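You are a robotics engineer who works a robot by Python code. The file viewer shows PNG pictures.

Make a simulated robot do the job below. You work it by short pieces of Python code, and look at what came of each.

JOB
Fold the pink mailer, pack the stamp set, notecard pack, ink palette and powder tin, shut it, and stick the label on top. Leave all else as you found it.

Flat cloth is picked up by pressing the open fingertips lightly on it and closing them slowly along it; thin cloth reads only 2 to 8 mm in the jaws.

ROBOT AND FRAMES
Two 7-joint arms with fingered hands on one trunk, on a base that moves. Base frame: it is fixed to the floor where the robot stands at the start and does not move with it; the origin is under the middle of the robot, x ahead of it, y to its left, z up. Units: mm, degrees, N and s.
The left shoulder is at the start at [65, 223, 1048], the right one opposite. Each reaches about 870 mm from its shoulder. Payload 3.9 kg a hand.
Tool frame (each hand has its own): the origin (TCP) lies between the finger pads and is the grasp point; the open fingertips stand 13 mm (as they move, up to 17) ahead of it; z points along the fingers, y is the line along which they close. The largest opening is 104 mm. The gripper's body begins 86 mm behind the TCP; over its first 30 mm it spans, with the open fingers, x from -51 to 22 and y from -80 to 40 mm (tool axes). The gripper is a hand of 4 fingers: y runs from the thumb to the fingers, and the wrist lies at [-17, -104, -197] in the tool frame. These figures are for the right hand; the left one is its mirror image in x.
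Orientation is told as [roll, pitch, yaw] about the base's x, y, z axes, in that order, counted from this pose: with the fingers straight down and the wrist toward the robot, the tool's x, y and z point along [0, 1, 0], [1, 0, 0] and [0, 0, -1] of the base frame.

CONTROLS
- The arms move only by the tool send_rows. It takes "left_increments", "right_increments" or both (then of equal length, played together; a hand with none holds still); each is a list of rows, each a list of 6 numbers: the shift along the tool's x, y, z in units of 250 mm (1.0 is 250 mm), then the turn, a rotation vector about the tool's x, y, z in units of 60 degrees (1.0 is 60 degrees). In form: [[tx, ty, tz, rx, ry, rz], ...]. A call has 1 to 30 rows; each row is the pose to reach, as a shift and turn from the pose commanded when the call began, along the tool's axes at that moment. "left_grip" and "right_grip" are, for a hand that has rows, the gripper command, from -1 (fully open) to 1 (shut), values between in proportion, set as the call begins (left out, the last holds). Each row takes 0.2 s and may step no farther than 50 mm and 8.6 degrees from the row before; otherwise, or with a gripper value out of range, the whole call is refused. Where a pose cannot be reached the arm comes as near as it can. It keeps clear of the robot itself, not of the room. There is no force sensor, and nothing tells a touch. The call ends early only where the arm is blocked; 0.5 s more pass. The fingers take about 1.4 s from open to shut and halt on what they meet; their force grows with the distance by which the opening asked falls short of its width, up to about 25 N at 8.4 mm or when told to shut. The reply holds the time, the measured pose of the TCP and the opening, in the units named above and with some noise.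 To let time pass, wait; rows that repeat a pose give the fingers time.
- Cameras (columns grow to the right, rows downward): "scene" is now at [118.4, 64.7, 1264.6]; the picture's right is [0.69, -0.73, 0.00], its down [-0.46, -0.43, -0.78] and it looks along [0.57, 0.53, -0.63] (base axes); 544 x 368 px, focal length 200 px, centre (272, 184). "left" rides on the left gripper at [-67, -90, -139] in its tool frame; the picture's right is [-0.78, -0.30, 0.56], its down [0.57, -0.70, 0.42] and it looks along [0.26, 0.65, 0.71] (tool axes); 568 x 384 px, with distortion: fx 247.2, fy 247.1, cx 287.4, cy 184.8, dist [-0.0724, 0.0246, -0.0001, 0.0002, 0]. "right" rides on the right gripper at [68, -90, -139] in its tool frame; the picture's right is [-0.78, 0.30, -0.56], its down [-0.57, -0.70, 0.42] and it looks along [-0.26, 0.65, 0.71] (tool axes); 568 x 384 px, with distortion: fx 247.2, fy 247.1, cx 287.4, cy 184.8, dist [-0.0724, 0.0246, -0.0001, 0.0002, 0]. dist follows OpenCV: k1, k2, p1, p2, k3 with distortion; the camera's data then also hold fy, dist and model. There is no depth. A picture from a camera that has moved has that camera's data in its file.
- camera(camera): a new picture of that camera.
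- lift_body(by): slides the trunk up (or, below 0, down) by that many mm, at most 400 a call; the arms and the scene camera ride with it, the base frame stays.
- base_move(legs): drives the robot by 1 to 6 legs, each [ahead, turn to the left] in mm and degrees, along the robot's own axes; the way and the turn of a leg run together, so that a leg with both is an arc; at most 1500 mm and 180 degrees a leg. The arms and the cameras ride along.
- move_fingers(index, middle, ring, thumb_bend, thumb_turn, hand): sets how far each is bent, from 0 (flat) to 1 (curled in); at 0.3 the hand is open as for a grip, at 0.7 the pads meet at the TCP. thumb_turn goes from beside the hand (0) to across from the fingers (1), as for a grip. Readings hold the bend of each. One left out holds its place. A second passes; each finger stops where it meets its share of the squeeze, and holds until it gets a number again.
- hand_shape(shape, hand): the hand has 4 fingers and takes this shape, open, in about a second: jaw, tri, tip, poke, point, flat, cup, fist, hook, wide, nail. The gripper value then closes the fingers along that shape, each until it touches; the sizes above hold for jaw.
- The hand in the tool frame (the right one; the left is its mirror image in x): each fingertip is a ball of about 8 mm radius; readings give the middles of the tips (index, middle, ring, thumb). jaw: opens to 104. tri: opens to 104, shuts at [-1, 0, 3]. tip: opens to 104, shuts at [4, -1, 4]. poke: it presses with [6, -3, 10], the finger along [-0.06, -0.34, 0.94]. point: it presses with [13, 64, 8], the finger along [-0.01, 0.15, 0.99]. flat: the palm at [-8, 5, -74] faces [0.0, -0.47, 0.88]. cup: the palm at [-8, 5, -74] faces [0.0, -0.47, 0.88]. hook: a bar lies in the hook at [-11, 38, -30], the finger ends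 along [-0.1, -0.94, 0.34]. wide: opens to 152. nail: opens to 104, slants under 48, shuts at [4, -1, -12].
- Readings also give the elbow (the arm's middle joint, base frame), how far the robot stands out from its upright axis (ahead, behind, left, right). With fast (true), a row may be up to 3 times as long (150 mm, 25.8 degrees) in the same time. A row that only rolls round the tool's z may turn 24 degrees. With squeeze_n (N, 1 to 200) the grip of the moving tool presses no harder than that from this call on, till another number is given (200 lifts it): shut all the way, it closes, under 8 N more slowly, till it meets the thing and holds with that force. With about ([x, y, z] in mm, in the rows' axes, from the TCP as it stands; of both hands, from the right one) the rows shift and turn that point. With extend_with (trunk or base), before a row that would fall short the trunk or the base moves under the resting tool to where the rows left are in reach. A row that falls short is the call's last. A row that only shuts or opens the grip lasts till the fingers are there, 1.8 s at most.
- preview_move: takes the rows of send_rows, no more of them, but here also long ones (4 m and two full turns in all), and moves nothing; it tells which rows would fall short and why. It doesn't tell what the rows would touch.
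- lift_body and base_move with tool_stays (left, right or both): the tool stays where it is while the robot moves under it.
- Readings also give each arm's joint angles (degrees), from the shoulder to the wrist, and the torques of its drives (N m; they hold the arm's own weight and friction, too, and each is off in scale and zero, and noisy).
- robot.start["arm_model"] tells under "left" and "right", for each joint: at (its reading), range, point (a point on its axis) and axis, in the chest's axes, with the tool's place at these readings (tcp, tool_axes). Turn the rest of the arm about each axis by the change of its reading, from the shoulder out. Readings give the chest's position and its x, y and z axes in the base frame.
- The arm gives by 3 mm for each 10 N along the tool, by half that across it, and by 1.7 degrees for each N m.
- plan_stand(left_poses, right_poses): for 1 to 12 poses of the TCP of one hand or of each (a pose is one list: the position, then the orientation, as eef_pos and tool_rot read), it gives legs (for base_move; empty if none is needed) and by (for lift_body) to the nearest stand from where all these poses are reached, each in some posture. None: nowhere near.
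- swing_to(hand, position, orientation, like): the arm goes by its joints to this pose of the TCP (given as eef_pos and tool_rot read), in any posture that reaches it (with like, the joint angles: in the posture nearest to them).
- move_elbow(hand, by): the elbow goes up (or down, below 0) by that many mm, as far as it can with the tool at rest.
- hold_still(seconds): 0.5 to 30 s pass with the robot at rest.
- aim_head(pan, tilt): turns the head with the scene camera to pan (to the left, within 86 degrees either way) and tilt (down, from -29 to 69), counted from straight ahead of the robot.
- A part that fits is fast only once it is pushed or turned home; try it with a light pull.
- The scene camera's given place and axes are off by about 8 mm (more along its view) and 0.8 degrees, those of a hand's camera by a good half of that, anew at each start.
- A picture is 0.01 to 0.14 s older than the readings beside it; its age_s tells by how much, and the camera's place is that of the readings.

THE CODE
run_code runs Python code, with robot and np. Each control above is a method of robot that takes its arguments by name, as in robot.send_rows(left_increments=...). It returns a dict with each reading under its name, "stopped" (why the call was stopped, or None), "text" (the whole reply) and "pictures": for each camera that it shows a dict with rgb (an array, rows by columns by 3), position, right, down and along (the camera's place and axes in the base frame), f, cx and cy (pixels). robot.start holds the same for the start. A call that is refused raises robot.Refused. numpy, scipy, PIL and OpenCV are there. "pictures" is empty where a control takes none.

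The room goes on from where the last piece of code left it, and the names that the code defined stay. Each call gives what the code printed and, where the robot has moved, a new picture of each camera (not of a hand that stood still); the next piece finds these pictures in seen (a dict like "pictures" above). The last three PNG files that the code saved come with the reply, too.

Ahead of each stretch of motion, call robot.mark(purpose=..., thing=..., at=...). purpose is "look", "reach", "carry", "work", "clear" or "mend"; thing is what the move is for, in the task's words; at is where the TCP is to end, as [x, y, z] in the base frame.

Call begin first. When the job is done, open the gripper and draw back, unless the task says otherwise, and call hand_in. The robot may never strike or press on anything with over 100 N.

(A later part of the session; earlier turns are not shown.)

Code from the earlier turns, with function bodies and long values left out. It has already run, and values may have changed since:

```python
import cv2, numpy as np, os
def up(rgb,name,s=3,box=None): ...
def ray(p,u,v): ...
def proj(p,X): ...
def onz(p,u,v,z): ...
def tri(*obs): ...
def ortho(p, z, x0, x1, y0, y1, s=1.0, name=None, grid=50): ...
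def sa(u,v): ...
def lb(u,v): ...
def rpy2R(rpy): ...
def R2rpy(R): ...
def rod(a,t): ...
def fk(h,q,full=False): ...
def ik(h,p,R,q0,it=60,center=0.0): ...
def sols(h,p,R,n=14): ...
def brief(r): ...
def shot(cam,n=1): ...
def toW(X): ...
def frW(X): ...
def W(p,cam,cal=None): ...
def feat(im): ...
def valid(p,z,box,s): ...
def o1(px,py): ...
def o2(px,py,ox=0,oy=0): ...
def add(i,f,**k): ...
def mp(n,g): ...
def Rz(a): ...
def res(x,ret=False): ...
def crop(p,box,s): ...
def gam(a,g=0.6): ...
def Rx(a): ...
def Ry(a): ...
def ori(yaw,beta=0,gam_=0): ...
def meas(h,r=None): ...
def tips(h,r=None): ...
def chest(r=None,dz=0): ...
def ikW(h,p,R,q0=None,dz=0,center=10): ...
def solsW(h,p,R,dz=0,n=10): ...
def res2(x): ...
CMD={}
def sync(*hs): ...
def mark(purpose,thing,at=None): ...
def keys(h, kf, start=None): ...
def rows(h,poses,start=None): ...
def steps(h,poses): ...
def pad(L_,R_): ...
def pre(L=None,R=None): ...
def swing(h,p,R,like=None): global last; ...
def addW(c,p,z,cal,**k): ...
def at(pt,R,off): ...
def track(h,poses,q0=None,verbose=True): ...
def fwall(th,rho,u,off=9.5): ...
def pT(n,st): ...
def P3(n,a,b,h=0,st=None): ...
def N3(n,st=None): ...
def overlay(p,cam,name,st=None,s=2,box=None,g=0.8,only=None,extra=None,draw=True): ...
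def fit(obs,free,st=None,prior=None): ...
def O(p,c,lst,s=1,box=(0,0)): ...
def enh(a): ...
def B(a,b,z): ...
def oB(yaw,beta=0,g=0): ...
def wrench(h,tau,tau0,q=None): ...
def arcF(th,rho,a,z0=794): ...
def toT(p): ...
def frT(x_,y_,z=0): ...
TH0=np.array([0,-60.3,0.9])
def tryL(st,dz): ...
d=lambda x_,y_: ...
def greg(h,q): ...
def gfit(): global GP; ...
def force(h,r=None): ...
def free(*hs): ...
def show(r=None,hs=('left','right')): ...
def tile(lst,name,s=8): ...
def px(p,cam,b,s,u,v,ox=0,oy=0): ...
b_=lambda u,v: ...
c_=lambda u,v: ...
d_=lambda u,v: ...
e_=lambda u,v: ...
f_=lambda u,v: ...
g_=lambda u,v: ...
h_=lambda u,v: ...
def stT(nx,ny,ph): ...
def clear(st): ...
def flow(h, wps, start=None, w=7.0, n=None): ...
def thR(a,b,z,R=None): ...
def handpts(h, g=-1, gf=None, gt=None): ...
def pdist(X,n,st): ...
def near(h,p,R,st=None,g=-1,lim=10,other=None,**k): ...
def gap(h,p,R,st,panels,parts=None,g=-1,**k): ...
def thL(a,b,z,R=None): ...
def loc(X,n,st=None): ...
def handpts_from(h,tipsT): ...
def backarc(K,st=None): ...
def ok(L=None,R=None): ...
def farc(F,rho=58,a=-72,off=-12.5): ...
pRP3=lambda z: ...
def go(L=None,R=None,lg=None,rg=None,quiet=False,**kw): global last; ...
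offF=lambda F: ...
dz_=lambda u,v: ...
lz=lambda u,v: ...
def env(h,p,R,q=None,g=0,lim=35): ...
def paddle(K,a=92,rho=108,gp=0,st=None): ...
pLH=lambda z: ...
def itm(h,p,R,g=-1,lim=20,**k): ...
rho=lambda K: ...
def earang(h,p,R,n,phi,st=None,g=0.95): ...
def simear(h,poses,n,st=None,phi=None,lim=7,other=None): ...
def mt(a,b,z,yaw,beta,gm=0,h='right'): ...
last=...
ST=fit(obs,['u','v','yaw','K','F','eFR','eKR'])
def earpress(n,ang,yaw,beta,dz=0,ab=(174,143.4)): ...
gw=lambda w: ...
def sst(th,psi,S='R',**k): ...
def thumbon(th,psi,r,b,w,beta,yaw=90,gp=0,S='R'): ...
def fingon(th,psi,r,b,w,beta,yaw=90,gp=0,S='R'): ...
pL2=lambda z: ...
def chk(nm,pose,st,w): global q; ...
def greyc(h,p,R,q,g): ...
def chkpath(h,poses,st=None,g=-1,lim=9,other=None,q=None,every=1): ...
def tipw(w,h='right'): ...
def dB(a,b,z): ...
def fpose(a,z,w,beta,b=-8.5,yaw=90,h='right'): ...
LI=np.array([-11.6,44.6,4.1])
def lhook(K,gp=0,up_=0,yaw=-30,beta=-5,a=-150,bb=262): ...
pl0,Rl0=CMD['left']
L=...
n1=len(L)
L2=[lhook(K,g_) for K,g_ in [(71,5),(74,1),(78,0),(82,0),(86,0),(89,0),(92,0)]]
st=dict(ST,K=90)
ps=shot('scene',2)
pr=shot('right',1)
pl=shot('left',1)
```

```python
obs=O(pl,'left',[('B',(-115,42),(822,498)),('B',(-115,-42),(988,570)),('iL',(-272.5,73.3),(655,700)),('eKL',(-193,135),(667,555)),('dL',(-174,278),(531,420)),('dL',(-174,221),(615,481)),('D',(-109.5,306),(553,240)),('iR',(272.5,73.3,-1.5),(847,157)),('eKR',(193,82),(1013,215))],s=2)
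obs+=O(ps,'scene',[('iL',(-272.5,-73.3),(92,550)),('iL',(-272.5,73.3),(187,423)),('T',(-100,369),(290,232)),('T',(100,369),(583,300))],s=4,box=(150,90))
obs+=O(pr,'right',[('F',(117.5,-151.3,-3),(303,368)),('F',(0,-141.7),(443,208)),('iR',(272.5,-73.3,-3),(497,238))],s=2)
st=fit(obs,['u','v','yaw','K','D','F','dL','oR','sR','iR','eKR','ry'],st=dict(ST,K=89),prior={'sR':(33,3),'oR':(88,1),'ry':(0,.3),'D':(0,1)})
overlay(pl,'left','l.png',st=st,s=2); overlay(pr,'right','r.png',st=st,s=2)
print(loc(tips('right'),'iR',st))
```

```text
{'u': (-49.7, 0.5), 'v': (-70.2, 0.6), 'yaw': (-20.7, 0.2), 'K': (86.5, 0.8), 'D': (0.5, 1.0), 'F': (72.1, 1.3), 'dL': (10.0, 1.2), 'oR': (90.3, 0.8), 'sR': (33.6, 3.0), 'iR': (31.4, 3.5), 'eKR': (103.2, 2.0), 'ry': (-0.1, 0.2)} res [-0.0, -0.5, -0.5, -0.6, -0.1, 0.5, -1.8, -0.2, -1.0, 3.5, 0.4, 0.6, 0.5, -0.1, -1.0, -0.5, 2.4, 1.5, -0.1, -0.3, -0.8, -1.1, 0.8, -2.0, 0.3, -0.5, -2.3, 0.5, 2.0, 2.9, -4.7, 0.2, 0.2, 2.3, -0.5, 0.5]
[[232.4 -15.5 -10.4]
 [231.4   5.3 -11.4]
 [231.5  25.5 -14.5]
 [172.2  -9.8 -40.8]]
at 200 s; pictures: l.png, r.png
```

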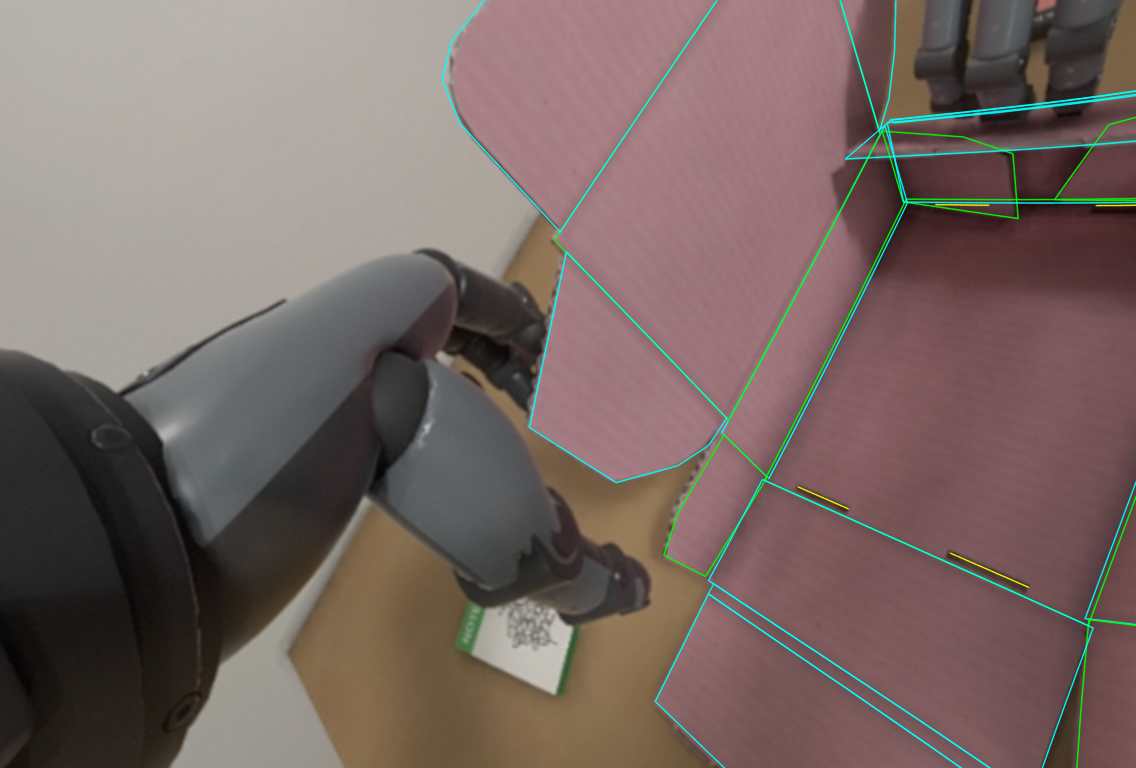

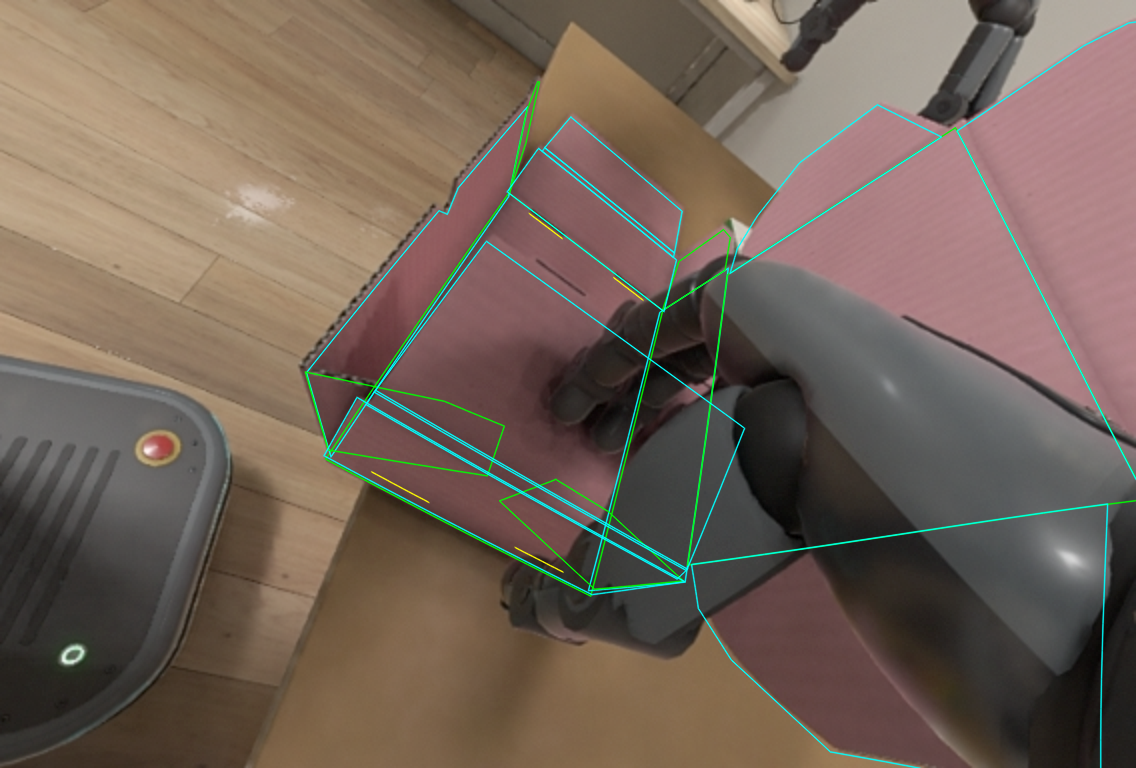

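```python
ST=dict(st,ry=0)
print(last['left_bend'],last['left_fingertips'],last['right_bend'],last['right_fingertips'])
LH3=oB(0,25); LM=np.array([-0.5,59.7,3.7])
pL3=lambda z,b=-5:at(B(-50,b,803+z),LH3,LM)
print(loc(pL3(8)+LH3@TH0,'B'),near('left',pL3(8),LH3,lim=20,other=(*meas('right'),gw(50))))
pl0,Rl0=CMD['left']
L=flow('left',[(pl0+dB(-22,12,4),Rl0,13),(pl0+dB(-42,-5,4),oB(-28,-3),20),(B(-190,-20,965),oB(-18,6),35),(B(-100,-58,925),oB(-5,19),35),(pL3(50),LH3,30),(pL3(14),LH3,18),(pL3(0),LH3,5)])
chkpath('left',L,st=dict(ST,K=83),g=list(np.maximum(-1,-0.4-0.28*np.maximum(0,np.arange(len(L))-2))),lim=14,other=(*meas('right'),gw(50)))
ok(L=L)
```

```text
[0.42, 0.42, 0.42, 0.42, 0.99] [[-11.6, 44.6, 4.1], [11.7, 43.4, 4.2], [33.1, 43.6, 0.4], [-0.4, -45.3, 3.1]] [0.51, 0.51, 0.51, 0.51, 1.0] [[9.5, 33.1, 4.0], [-11.3, 32.9, 3.5], [-31.6, 32.7, 0.6], [0.1, -34.0, 3.5]]
[ -50.5 -112.6   61.3] idx/B+:0 mid/B+:0 rng/B+:3 th/F-:-3 thP/F+:1 idx/table:3 mid/table:3 rng/table:6
0 [-187   73  184] [97, 84, -128, 104, -17, 19, 101] idx/dL-:-0 idxP/dL-:11   
1 [-197   75  186] [95, 84, -127, 102, -18, 21, 101] idx/dL-:3   
2 [-210   68  186] [96, 86, -128, 103, -21, 21, 105] idx/dL-:1   
3 [-217   58  186] [98, 88, -130, 104, -24, 20, 110] idx/dL-:3   
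4 [-211   39  182] [104, 88, -136, 106, -33, 19, 122] idx/dL+:-5 idxP/dL+:11   
5 [-200    7  172] [111, 90, -143, 111, -47, 17, 138]    
6 [-190  -20  162] [111, 93, -142, 114, -67, 20, 159]    
7 [-175  -37  153] [114, 91, -145, 116, -73, 21, 170]    
8 [-150  -48  144] [112, 88, -145, 117, -69, 21, 170]    
9 [-123  -55  133] [111, 83, -145, 116, -64, 20, 170]    
10 [-100  -58  122] [109, 77, -145, 114, -57, 19, 170]    
11 [-79 -59 109] [107, 71, -145, 113, -52, 18, 170]    
12 [-59 -58  94] [105, 65, -145, 111, -46, 16, 170]    
13 [-50 -58  79] [103, 60, -145, 109, -42, 15, 170]    
14 [-50 -58  58] [100, 58, -145, 108, -42, 12, 170] th/F-:11   
15 [-50 -58  43] [98, 56, -145, 106, -41, 10, 170] idx/B+:6 mid/B+:6 rng/B+:9 th/F-:0 thP/F+:7 idx/table:9 mid/table:9 rng/table:12   
16 [-50 -58  36] [97, 55, -145, 105, -41, 9, 170] idx/B+:-1 mid/B+:-1 rng/B+:2 th/F-:-4 thP/F+:0 idx/table:2 mid/table:2 rng/table:5   
17 [-50 -58  30] [96, 55, -145, 105, -41, 9, 170] idx/B+:-6 mid/B+:-6 rng/B+:-3 th/F-:-6 thP/F+:-5 idx/table:-3 mid/table:-3 rng/table:-0   
18 [-50 -58  29] [96, 54, -145, 105, -41, 8, 170] idx/B+:-8 mid/B+:-8 rng/B+:-5 th/F-:-8 thP/F+:-6 idx/table:-5 mid/table:-5 rng/table:-2   
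steps {'left': (np.float64(34.8), np.float64(4.6))} 19
left hand would fall short: row 14, 15, 16, 17, 18, 19 (row 14: joint 5, 7 at its end (1 is at the shoulder); short by 10.0 mm and 2.0 degrees; another posture of the arm reaches the last pose; with extend_with the robot looks for a place from which the rows are in reach)
left fingertips at the last pose, as now bent (base frame): [[669.0, 333.0, 810.0], [647.0, 332.0, 810.0], [625.0, 332.0, 813.0], [664.0, 252.0, 849.0]]
at 200 s; pictures: scene
```

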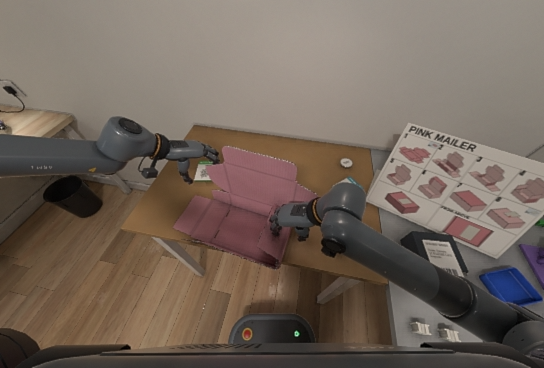

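```python
for yw in (0,-15):
    R=oB(yw,25); print(yw,solsW('left',at(B(-50,-14,811),R,LM),R,n=16))
pE=pl0+dB(-48,-10,4); print(solsW('left',pE,oB(-28,-3),n=16))
print(last['left_elbow'],toW(np.array(last['left_elbow'])))
```

```text
0 [([17, 55, -55, 130, 33, -80, 49], [-427, -319, 1085]), ([55, 68, -95, 132, 41, -60, 71], [-439, -228, 1212]), ([58, 67, -85, 115, -120, 58, -130], [-429, -214, 1221]), ([-8, 13, -30, 123, 5, -98, 11], [-263, -433, 972])]
-15 [([18, 57, -55, 129, 39, -76, 33], [-435, -313, 1098]), ([54, 70, -93, 131, 45, -56, 52], [-443, -233, 1215]), ([75, 66, -104, 112, -111, 45, -144], [-412, -189, 1271]), ([-3, 25, -13, 116, -153, 94, 167], [-327, -397, 991]), ([-3, 27, -33, 125, 20, -94, 7], [-329, -401, 992])]
[([13, 64, -14, 117, 77, -62, -14], [-464, -331, 1136]), ([108, -15, 129, 98, -56, -90, -114], [-51, -149, 1302]), ([-57, 142, 20, 106, 29, 19, 71], [-406, -266, 1402]), ([60, 93, -76, 119, 99, -30, -13], [-480, -301, 1307]), ([70, 91, -95, 101, -46, 28, 126], [-475, -290, 1313])]
[419.0, 17.4, 1355.6] [-450.97 -258.9  1355.6 ]
at 200 s; pictures: none, as the robot has not moved
```

```python
LH3=oB(-10,24); pL3=lambda z,b=-13:at(B(-48,b,803+z),LH3,LM)
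print(near('left',pL3(8),LH3,lim=20,other=(*meas('right'),gw(50))))
Lx=flow('left',[(pl0+dB(-24,12,4),Rl0,14),(pl0+dB(-58,-6,6),Rl0,20),(pl0+dB(-62,-30,6),Rl0,25)])
qE=chkpath('left',Lx,st=dict(ST,K=83),g=-0.4,lim=14)
def jpath(h,qa,qb,n=10):
    c,A=chest(); out=[]
    for f in np.linspace(0,1,n+1)[1:]:
        p,R=fk(h,np.array(qa)*(1-f)+np.array(qb)*f,True)[:2]; out.append((A@p+c,A@R))
    return out
for q0 in ([54,70,-93,131,45,-56,52],[85,70,-120,131,45,-50,70]):
    qT,e=ikW('left',pL3(105),LH3,q0=np.array(q0,float),center=0.5); print(qT.round(),e)
    for p,R in jpath('left',qE,qT): print(loc(p,'B'),near('left',p,R,st=dict(ST,K=83),g=-0.4,lim=30,other=(*meas('right'),gw(50))))
```

```text
idx/B+:0 mid/B+:0 rng/B+:3 th/F-:2 thP/F-:2 idx/table:3 mid/table:3 rng/table:6
0 [-187   74  184] [97, 84, -128, 104, -17, 19, 101] idx/dL-:0 idxP/dL-:11   
1 [-199   75  186] [95, 84, -126, 102, -18, 21, 101] idx/dL-:4   
2 [-216   67  187] [93, 87, -125, 101, -18, 24, 100] idx/dL-:3   
3 [-233   57  188] [91, 89, -123, 100, -19, 26, 99]    
4 [-237   33  188] [90, 94, -122, 104, -22, 27, 98]    
[ 35.  71. -58. 142.  53. -77.  48.] 0.0025516920270352984
[-209.    68.8  194.2] idx/dL-:2 mid/dL-:23
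[-185.6   94.7  198. ] idx/dL-:24
[-166.6  110.3  197.3] th/dL+:11 thP/dL+:18
[-150.6  115.1  191.2] idxP/T-:19 palm/T-:18 th/dL+:6 thP/dL+:14
[-136.   109.   180.2] idx/D-:30 idxP/D-:26 idxP/T-:7 palm/T-:3 midP/T-:28 idxP/dL-:30 th/dL+:16 thP/dL+:23
[-121.2   92.   166.1] idx/D-:19 idxP/D-:8 palm/D+:17 mid/D-:25 midP/D-:17 idx/T-:21 idxP/T-:-7 palm/T+:-12 mid/T-:29 midP/T-:12 idx/dL-:19 idxP/dL-:12 palm/dL+:25 mid/dL-:24 midP/dL-:18 rngP/dL-:29
[-105.4   64.5  151.6] idx/D-:-1 idxP/D+:-11 palm/D+:6 mid/D-:1 midP/D-:-8 rng/D-:18 rngP/D-:15 idx/T-:26 idxP/T+:-8 palm/T+:2 mid/T-:26 midP/T+:-4 rngP/T+:19 idx/dL-:13 idxP/dL+:8 palm/dL+:11 mid/dL-:1 midP/dL-:-10 rng/dL-:7 rngP/dL-:-1
[-88.7  27.9 139.5] idx/D+:7 idxP/D+:7 palm/D+:23 mid/D+:6 midP/D+:6 rng/D+:6 rngP/D+:6 idxP/T+:20 palm/T+:24 midP/T+:18 rngP/T+:20 palm/dL+:19 mid/dL+:11 midP/dL+:11 rng/dL+:2 rngP/dL+:2
[-72.2 -16.1 132.6] 
[-57.7 -65.1 132.7] 
[ 112.   69. -139.  142.   55.  -38.   73.] 0.03104465096144416
[-202.6   56.5  197.5] idx/dL+:-5 mid/dL-:10
[-171.8   73.   204. ] idx/D-:24 idx/T-:28 idxP/T+:28 idx/dL-:-0 mid/dL-:14 rng/dL-:30
[-144.8   82.7  206.3] idx/D-:5 idxP/D-:22 mid/D-:26 idx/T-:6 idxP/T-:6 palm/T+:28 mid/T-:28 midP/T-:28 idx/dL-:5 idxP/dL-:28 mid/dL-:18
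[-121.2   85.2  203.8] idx/D-:6 idxP/D-:19 mid/D-:16 midP/D-:24 idx/T-:3 idxP/T-:-10 palm/T+:7 mid/T-:15 midP/T-:12 idx/dL-:13 idxP/dL-:27 mid/dL-:17 midP/dL-:30 rng/dL-:29
[-101.1   80.3  196.5] idx/D-:3 idxP/D-:11 mid/D-:11 midP/D-:15 rng/D-:21 rngP/D-:24 idx/T-:2 idxP/T-:-11 palm/T+:-1 mid/T-:9 midP/T-:-4 rng/T-:22 rngP/T-:19 idx/dL-:25 idxP/dL-:30 mid/dL-:15 midP/dL-:21 rng/dL-:21 rngP/dL-:28
[-84.3  67.4 185.3] idx/D-:-6 idxP/D-:-6 mid/D-:1 midP/D-:1 rng/D-:7 rngP/D-:6 idx/T-:-6 idxP/T+:-11 palm/T+:-3 mid/T-:1 midP/T+:-12 rng/T-:7 rngP/T-:1 mid/dL-:17 midP/dL-:17 rng/dL-:8 rngP/dL-:9
[-71.1  46.4 171.4] idx/D+:-2 idxP/D+:-2 palm/D+:18 mid/D+:-8 midP/D+:-8 rng/D-:-10 rngP/D+:-10 idx/T+:10 idxP/T+:3 palm/T+:4 mid/T+:10 midP/T+:-2 rng/T-:9 rngP/T+:-8 palm/dL+:24 mid/dL+:26 midP/dL+:22 rng/dL+:4 rngP/dL+:-0
[-62.   16.9 156.5] idx/D+:21 idxP/D+:21 palm/D+:25 mid/D+:16 midP/D+:16 rng/D+:11 rngP/D+:11 idxP/T+:28 palm/T+:25 midP/T+:23 rngP/T+:18 palm/dL+:28 rng/dL+:20 rngP/dL+:20
[-57.4 -20.5 142.8] 
[-57.7 -65.1 132.6]
at 200 s; pictures: none, as the robot has not moved
```

```python
def tryL(yaw,beta,mid):
    global LH3,pL3
    LH3=oB(yaw,beta); tho=at(B(-92,-121,0),LH3,TH0); tho[2]=0; zz=-(LH3@LM)[2]
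    pL3=lambda z:tho+[0,0,803+z+zz]
    L=flow('left',[(pl0+dB(-24,12,4),Rl0,14),(pl0+dB(-54,-6,4),Rl0,20),(B(-225,5,965),oB(-36,mid[0]),30),(B(-140,-55,920),oB(mid[2],mid[1]),35),(pL3(72),oB(yaw,beta*0.6),30),(pL3(14),LH3,20),(pL3(0),LH3,5)])
    print(yaw,beta,mid,near('left',pL3(8),LH3,lim=8),loc(pL3(8)+LH3@LM,'B')); return L,ok(L=L)
for a in [(-40,10,(-6,-8,-42)),(-45,8,(-8,-12,-50)),(-40,10,(0,4,-40))]:
    L,o=tryL(*a)
```

```text
-40 10 (-6, -8, -42) idx/B+:0 mid/B+:0 rng/B+:3 thP/F-:0 thM/F-:7 idx/table:3 mid/table:3 rng/table:6 [-16.  -31.2   8. ]
steps {'left': (np.float64(33.3), np.float64(3.5))} 20
every row is in reach
left fingertips at the last pose, as now bent (base frame): [[693.0, 304.0, 806.0], [675.0, 317.0, 806.0], [658.0, 331.0, 810.0], [632.0, 239.0, 822.0]]
-45 8 (-8, -12, -50) idx/B+:0 mid/B+:0 rng/B+:3 thP/F-:1 thM/F-:5 idx/table:3 mid/table:3 rng/table:6 [ -7.9 -37.6   8. ]
steps {'left': (np.float64(33.3), np.float64(4.4))} 20
every row is in reach
left fingertips at the last pose, as now bent (base frame): [[700.0, 299.0, 805.0], [683.0, 313.0, 805.0], [667.0, 328.0, 809.0], [633.0, 239.0, 819.0]]
-40 10 (0, 4, -40) idx/B+:0 mid/B+:0 rng/B+:3 thP/F-:0 thM/F-:7 idx/table:3 mid/table:3 rng/table:6 [-16.  -31.2   8. ]
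steps {'left': (np.float64(33.3), np.float64(2.9))} 20
every row is in reach
left fingertips at the last pose, as now bent (base frame): [[693.0, 304.0, 806.0], [675.0, 317.0, 806.0], [658.0, 331.0, 810.0], [632.0, 239.0, 822.0]]
at 200 s; pictures: scene
```

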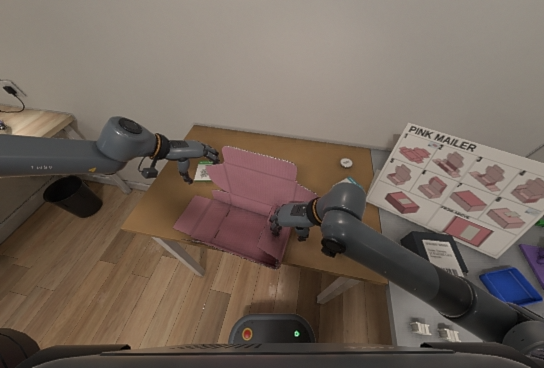

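```python
L,o=tryL(-40,12,(-4,-3,-42))
chkpath('left',L,st=dict(ST,K=83),g=list(np.maximum(-1,-0.4-0.28*np.maximum(0,np.arange(len(L))-3))),lim=9,other=(*meas('right'),gw(50)))
fc=loc(CMD['right'][0]+CMD['right'][1]@tipw(50)[1],'B'); print(fc)
Rr=keys('right',[(4,*fpose(fc[0]+2.5,fc[2],50,2,b=fc[1]))])
if o:
    mark('mend','hold the base and push the front wall of the mailer upright',L[-1][0])
    go(L=L[:4],R=Rr,quiet=True); go(L=L[4:],lg=-1); show(hs=('right',))
    st=dict(ST,K=83)
    ps=shot('scene',2); pr=shot('right',1); pl=shot('left',1)
    overlay(pl,'left','l.png',st=st,s=2); overlay(pr,'right','r.png',st=st,s=2); overlay(ps,'scene','s.png',st=st,s=4,box=(150,90,440,310))
```

```text
-40 12 (-4, -3, -42) idx/B+:0 mid/B+:0 rng/B+:3 th/F-:7 thP/F-:0 idx/table:3 mid/table:3 rng/table:6 [-16.5 -31.9   8. ]
steps {'left': (np.float64(33.3), np.float64(2.6))} 20
every row is in reach
left fingertips at the last pose, as now bent (base frame): [[693.0, 304.0, 806.0], [675.0, 317.0, 806.0], [657.0, 330.0, 810.0], [632.0, 239.0, 826.0]]
0 [-187   74  184] [97, 84, -128, 104, -17, 19, 101] idx/dL-:0   
1 [-199   75  186] [95, 84, -126, 102, -18, 21, 101] idx/dL-:4   
2 [-215   67  186] [93, 87, -125, 101, -18, 24, 100] idx/dL-:2   
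3 [-229   57  186] [91, 89, -123, 101, -19, 26, 99]    
4 [-231   34  177] [88, 92, -122, 103, -21, 26, 97]    
5 [-225    5  162] [85, 96, -121, 107, -23, 25, 94]    
6 [-211  -15  150] [82, 98, -120, 111, -25, 24, 93]    
7 [-189  -31  138] [79, 98, -119, 115, -27, 21, 92]    
8 [-163  -45  127] [77, 98, -119, 118, -30, 18, 93]    
9 [-140  -55  117] [76, 97, -119, 121, -33, 15, 95]    
10 [-115  -63  110] [83, 93, -127, 122, -46, 11, 110]    
11 [-87 -70 104] [97, 86, -140, 124, -58, 6, 129]    
12 [-64 -74  97] [107, 74, -145, 123, -86, 3, 170]    
13 [-54 -76  88] [106, 69, -145, 121, -82, 4, 170]    
14 [-54 -76  70] [104, 65, -145, 119, -81, 2, 170]    
15 [-54 -76  46] [101, 60, -145, 115, -79, 1, 170] th/F-:8 thP/F-:8   
16 [-54 -76  30] [100, 57, -145, 112, -78, 1, 170] idx/B+:6 mid/B+:6 th/F-:6 thP/F-:2   
17 [-54 -76  23] [99, 56, -145, 111, -77, 0, 170] idx/B+:-1 mid/B+:-1 rng/B+:2 th/F-:8 thP/F-:-0 thM/F-:9 idx/table:2 mid/table:2 rng/table:5   
18 [-54 -76  18] [98, 55, -145, 110, -77, -1, 170] idx/B+:-6 mid/B+:-6 rng/B+:-3 thP/F-:-2 thM/F-:4 idx/table:-3 mid/table:-3 rng/table:0   
19 [-54 -76  16] [98, 55, -145, 110, -77, -1, 170] idx/B+:-8 mid/B+:-8 rng/B+:-5 thP/F-:-3 thM/F-:2 idx/table:-5 mid/table:-5 rng/table:-2   
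[ 93.8  -6.8 100. ]
t 207.8 stopped: None
  left [-123.7 -123.   825.3] err [ 3.3 -1.1  6.3] [ 0.7 -1.4  0.4] w 93.9 q [2, 53, -29, 115, -124, 61, 155] F [ -2.2   0.6 -14. ]
t 207.8 stopped: None
  right [  66.6 -122.8  908.7] err [-1.3  0.   0.7] [ 0.4  0.3 -0.1] w 50.1 q [7, 45, -42, 138, 43, -70, -8] F [-0.2 -2.8 -0.5]
at 208 s; pictures: scene, right, left, l.png, r.png, s.png
```

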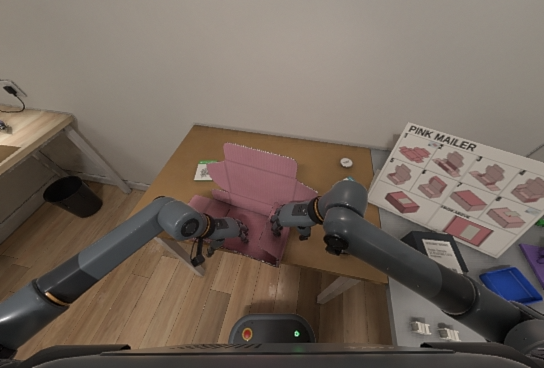

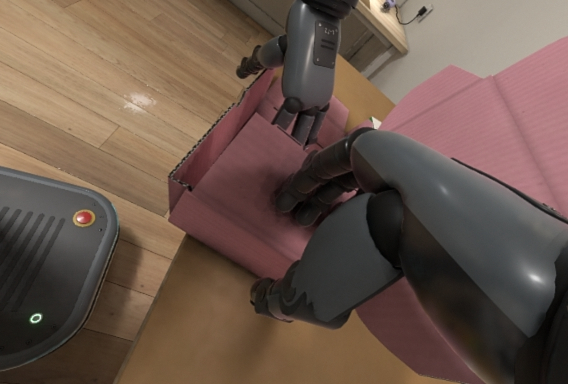

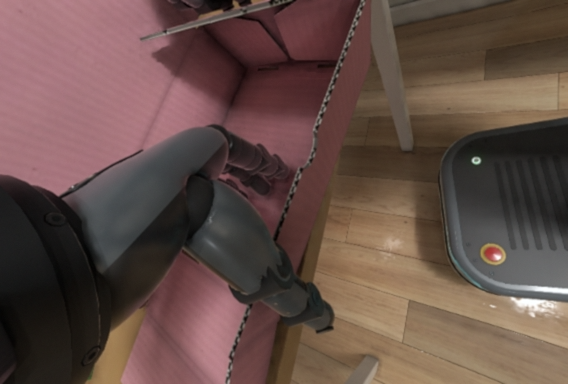

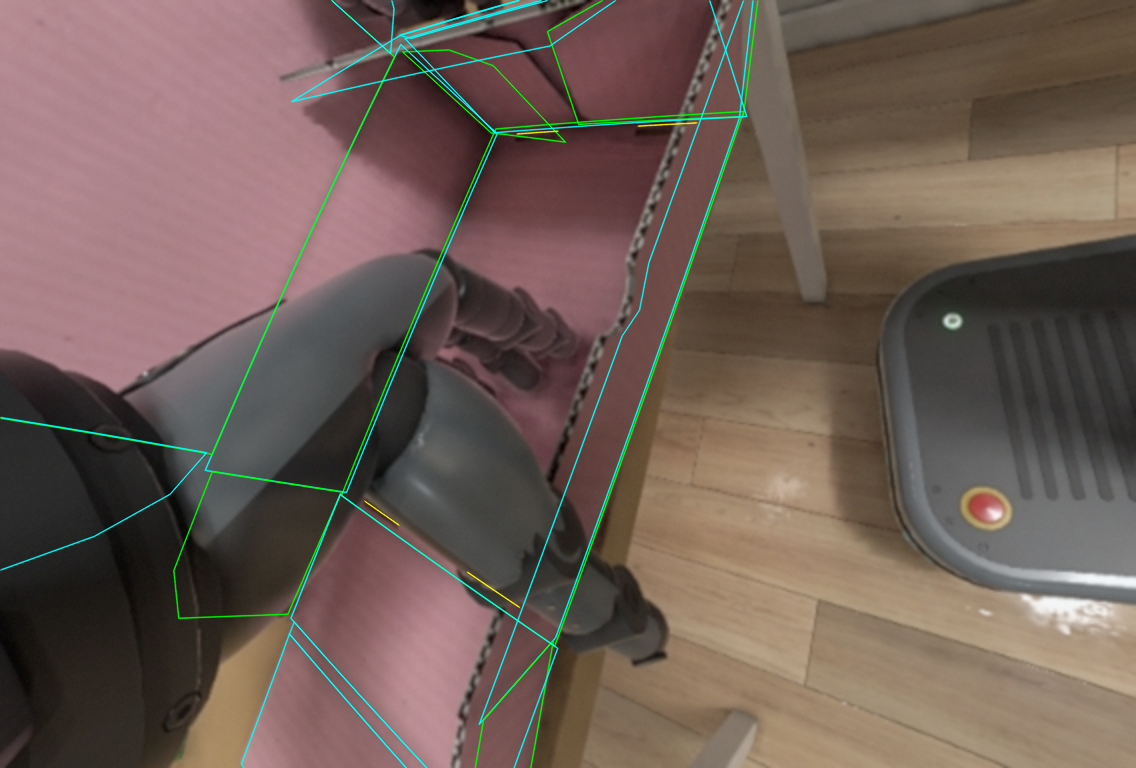

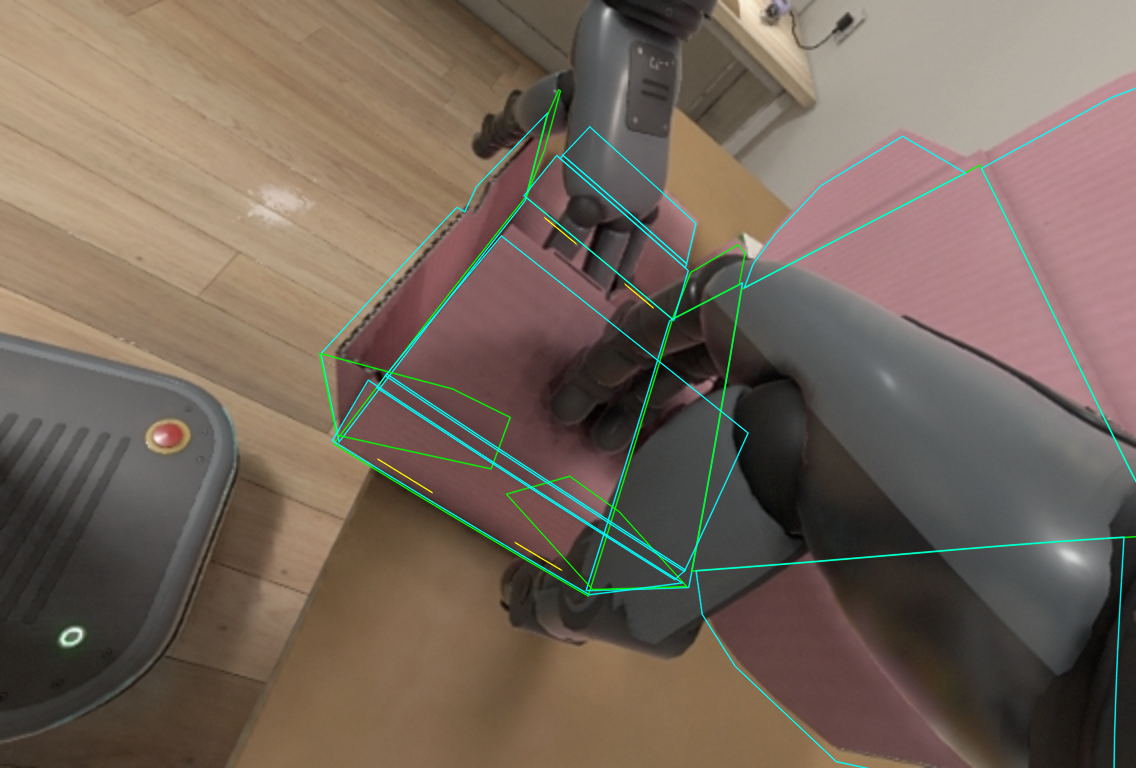

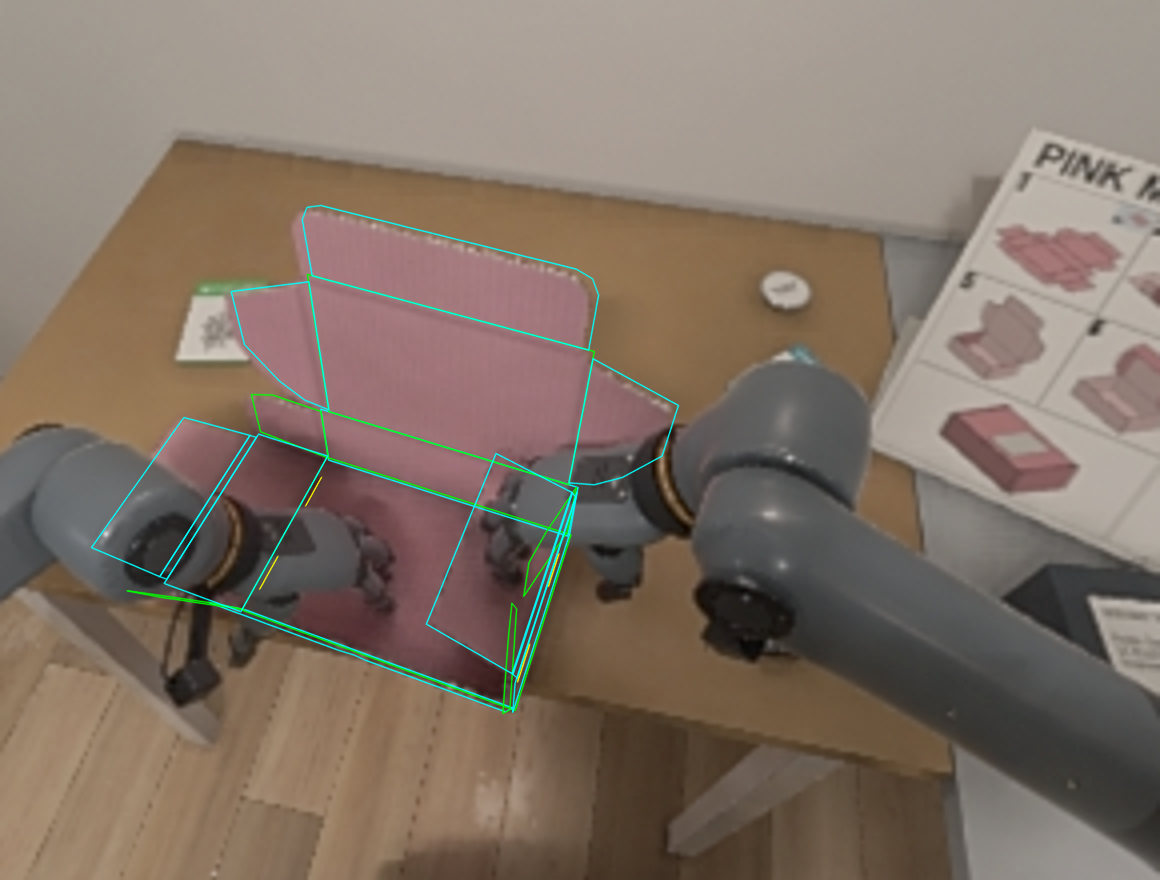

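```python
print(last['left_bend'],last['left_fingertips']); T_=tips('left'); print(loc(T_,'B'))
p,R=meas('left'); yb=(Rz(-ST['yaw'])@R[:,1]); print(yb)
need=(-88.5-loc(T_[3],'B')[1])/yb[1]; tb=last['left_bend'][3]+need/126; print(need,tb)
last=robot.move_fingers(thumb_bend=float(tb-0.02),hand='left'); show()
print(last['left_bend'],last['left_fingertips'],loc(tips('left'),'B'))
st=dict(ST,K=84.5,F=89,eKR=94,eFR=96)
pr=shot('right',2); pl=shot('left',2)
overlay(pl,'left','l.png',st=st,s=2); overlay(pr,'right','r.png',st=st,s=2)
```

```text
[0.3, 0.33, 0.3, 0.37, 0.97] [[-11.6, 58.9, 3.5], [11.3, 56.4, 4.7], [35.6, 59.5, -0.5], [-0.8, -60.2, 0.7]]
[[  -5.   -38.8    8.2]
 [ -24.4  -26.3    7.5]
 [ -40.5   -7.7   12. ]
 [ -87.8 -121.7   32.5]]
[ 0.63  0.76 -0.18]
43.849898670840666 0.7180150688161957
t 211.5 stopped: None
  left [-125.6 -122.3  824.1] err [ 1.4 -0.4  5.1] [ 1.  -1.5  0.5] w 38.6 q [1, 53, -29, 115, -124, 60, 155] F [  3.3   0.8 -12.7]
  right [  66.  -122.8  909.1] err [-1.9 -0.   1.1] [ 0.3  0.1 -0.1] w 50.1 q [8, 45, -42, 138, 43, -70, -7] F [-1.  -2.2 -0.8]
[0.3, 0.24, 0.3, 0.82, 0.97] [[-11.6, 58.9, 3.5], [11.1, 70.8, 1.0], [35.6, 59.5, -0.5], [-9.9, 5.8, -1.9]] [[ -7.2 -38.7   7.2]
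 [-16.9 -14.9   7.6]
 [-42.8  -7.7  11.1]
 [-41.1 -77.2  21.9]]
at 211 s; pictures: scene, left, l.png, r.png
```

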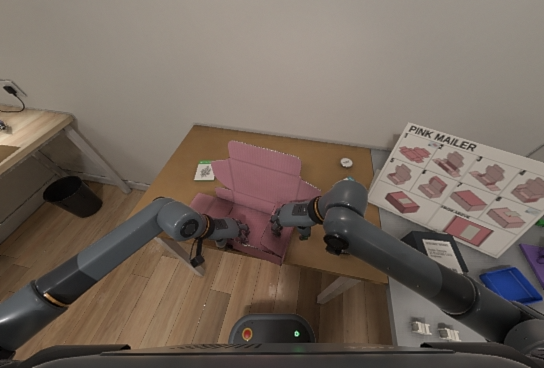

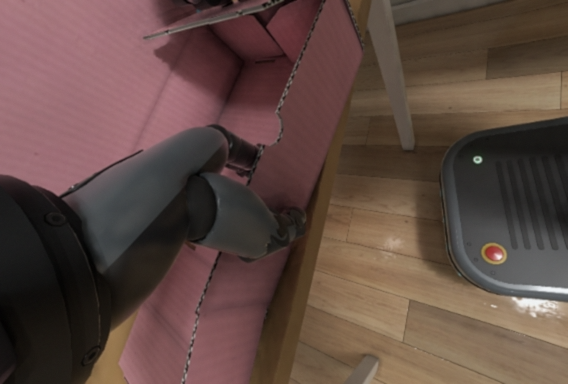

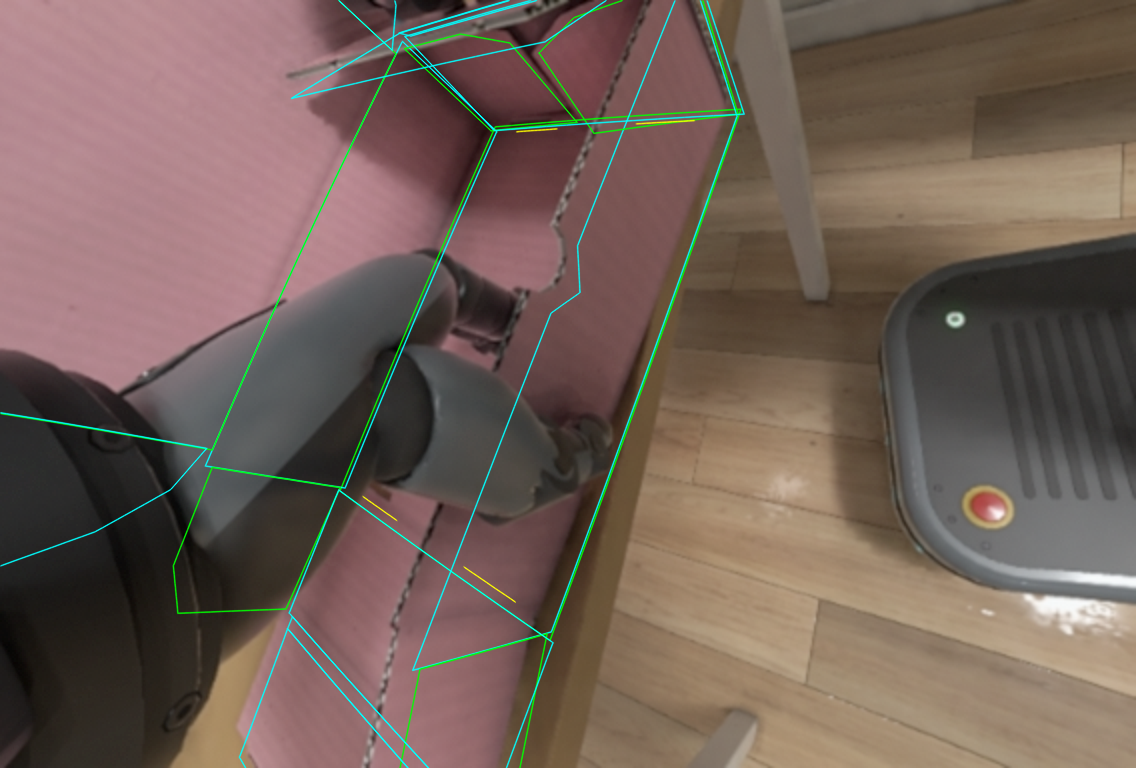

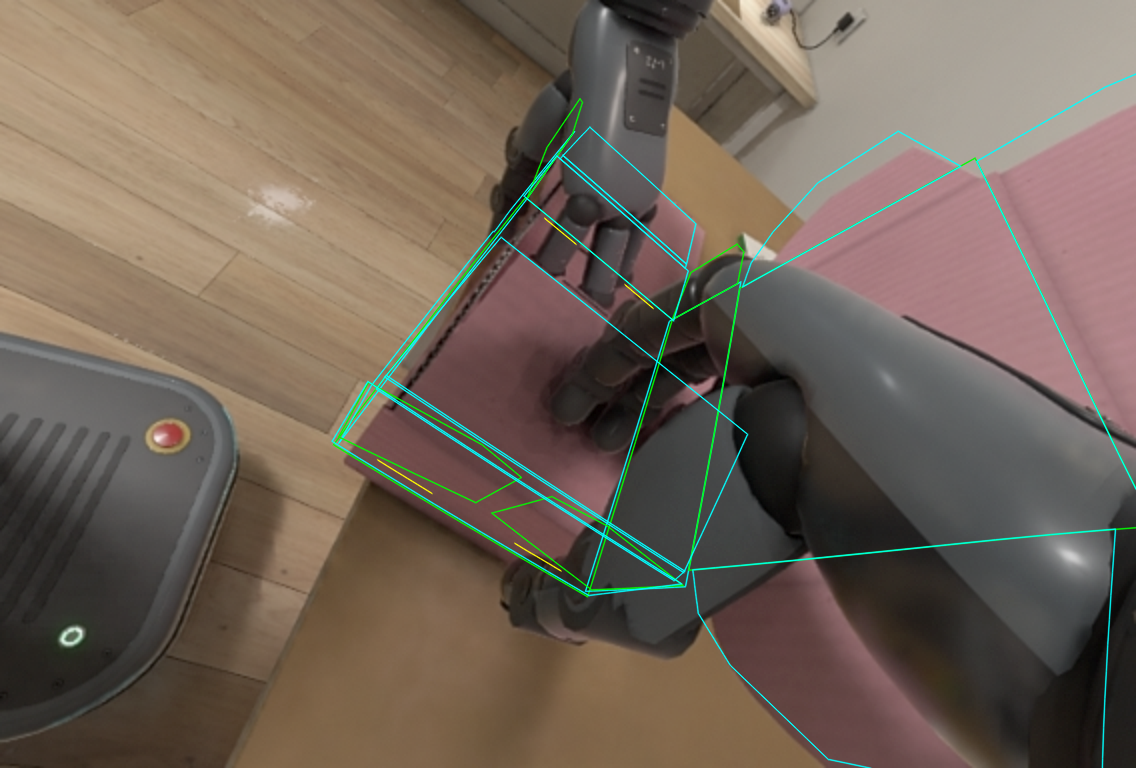

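```python
ps=shot('scene',3)
up(gam(pl['rgb'],0.7),'l.png',s=5,box=(130,0,400,170))
up(gam(pr['rgb'],0.7),'r.png',s=5,box=(150,50,400,290))
overlay(ps,'scene','s.png',st=st,s=4,box=(150,90,440,310),draw=False)
```

```text
at 211 s; pictures: l.png, r.png, s.png
```

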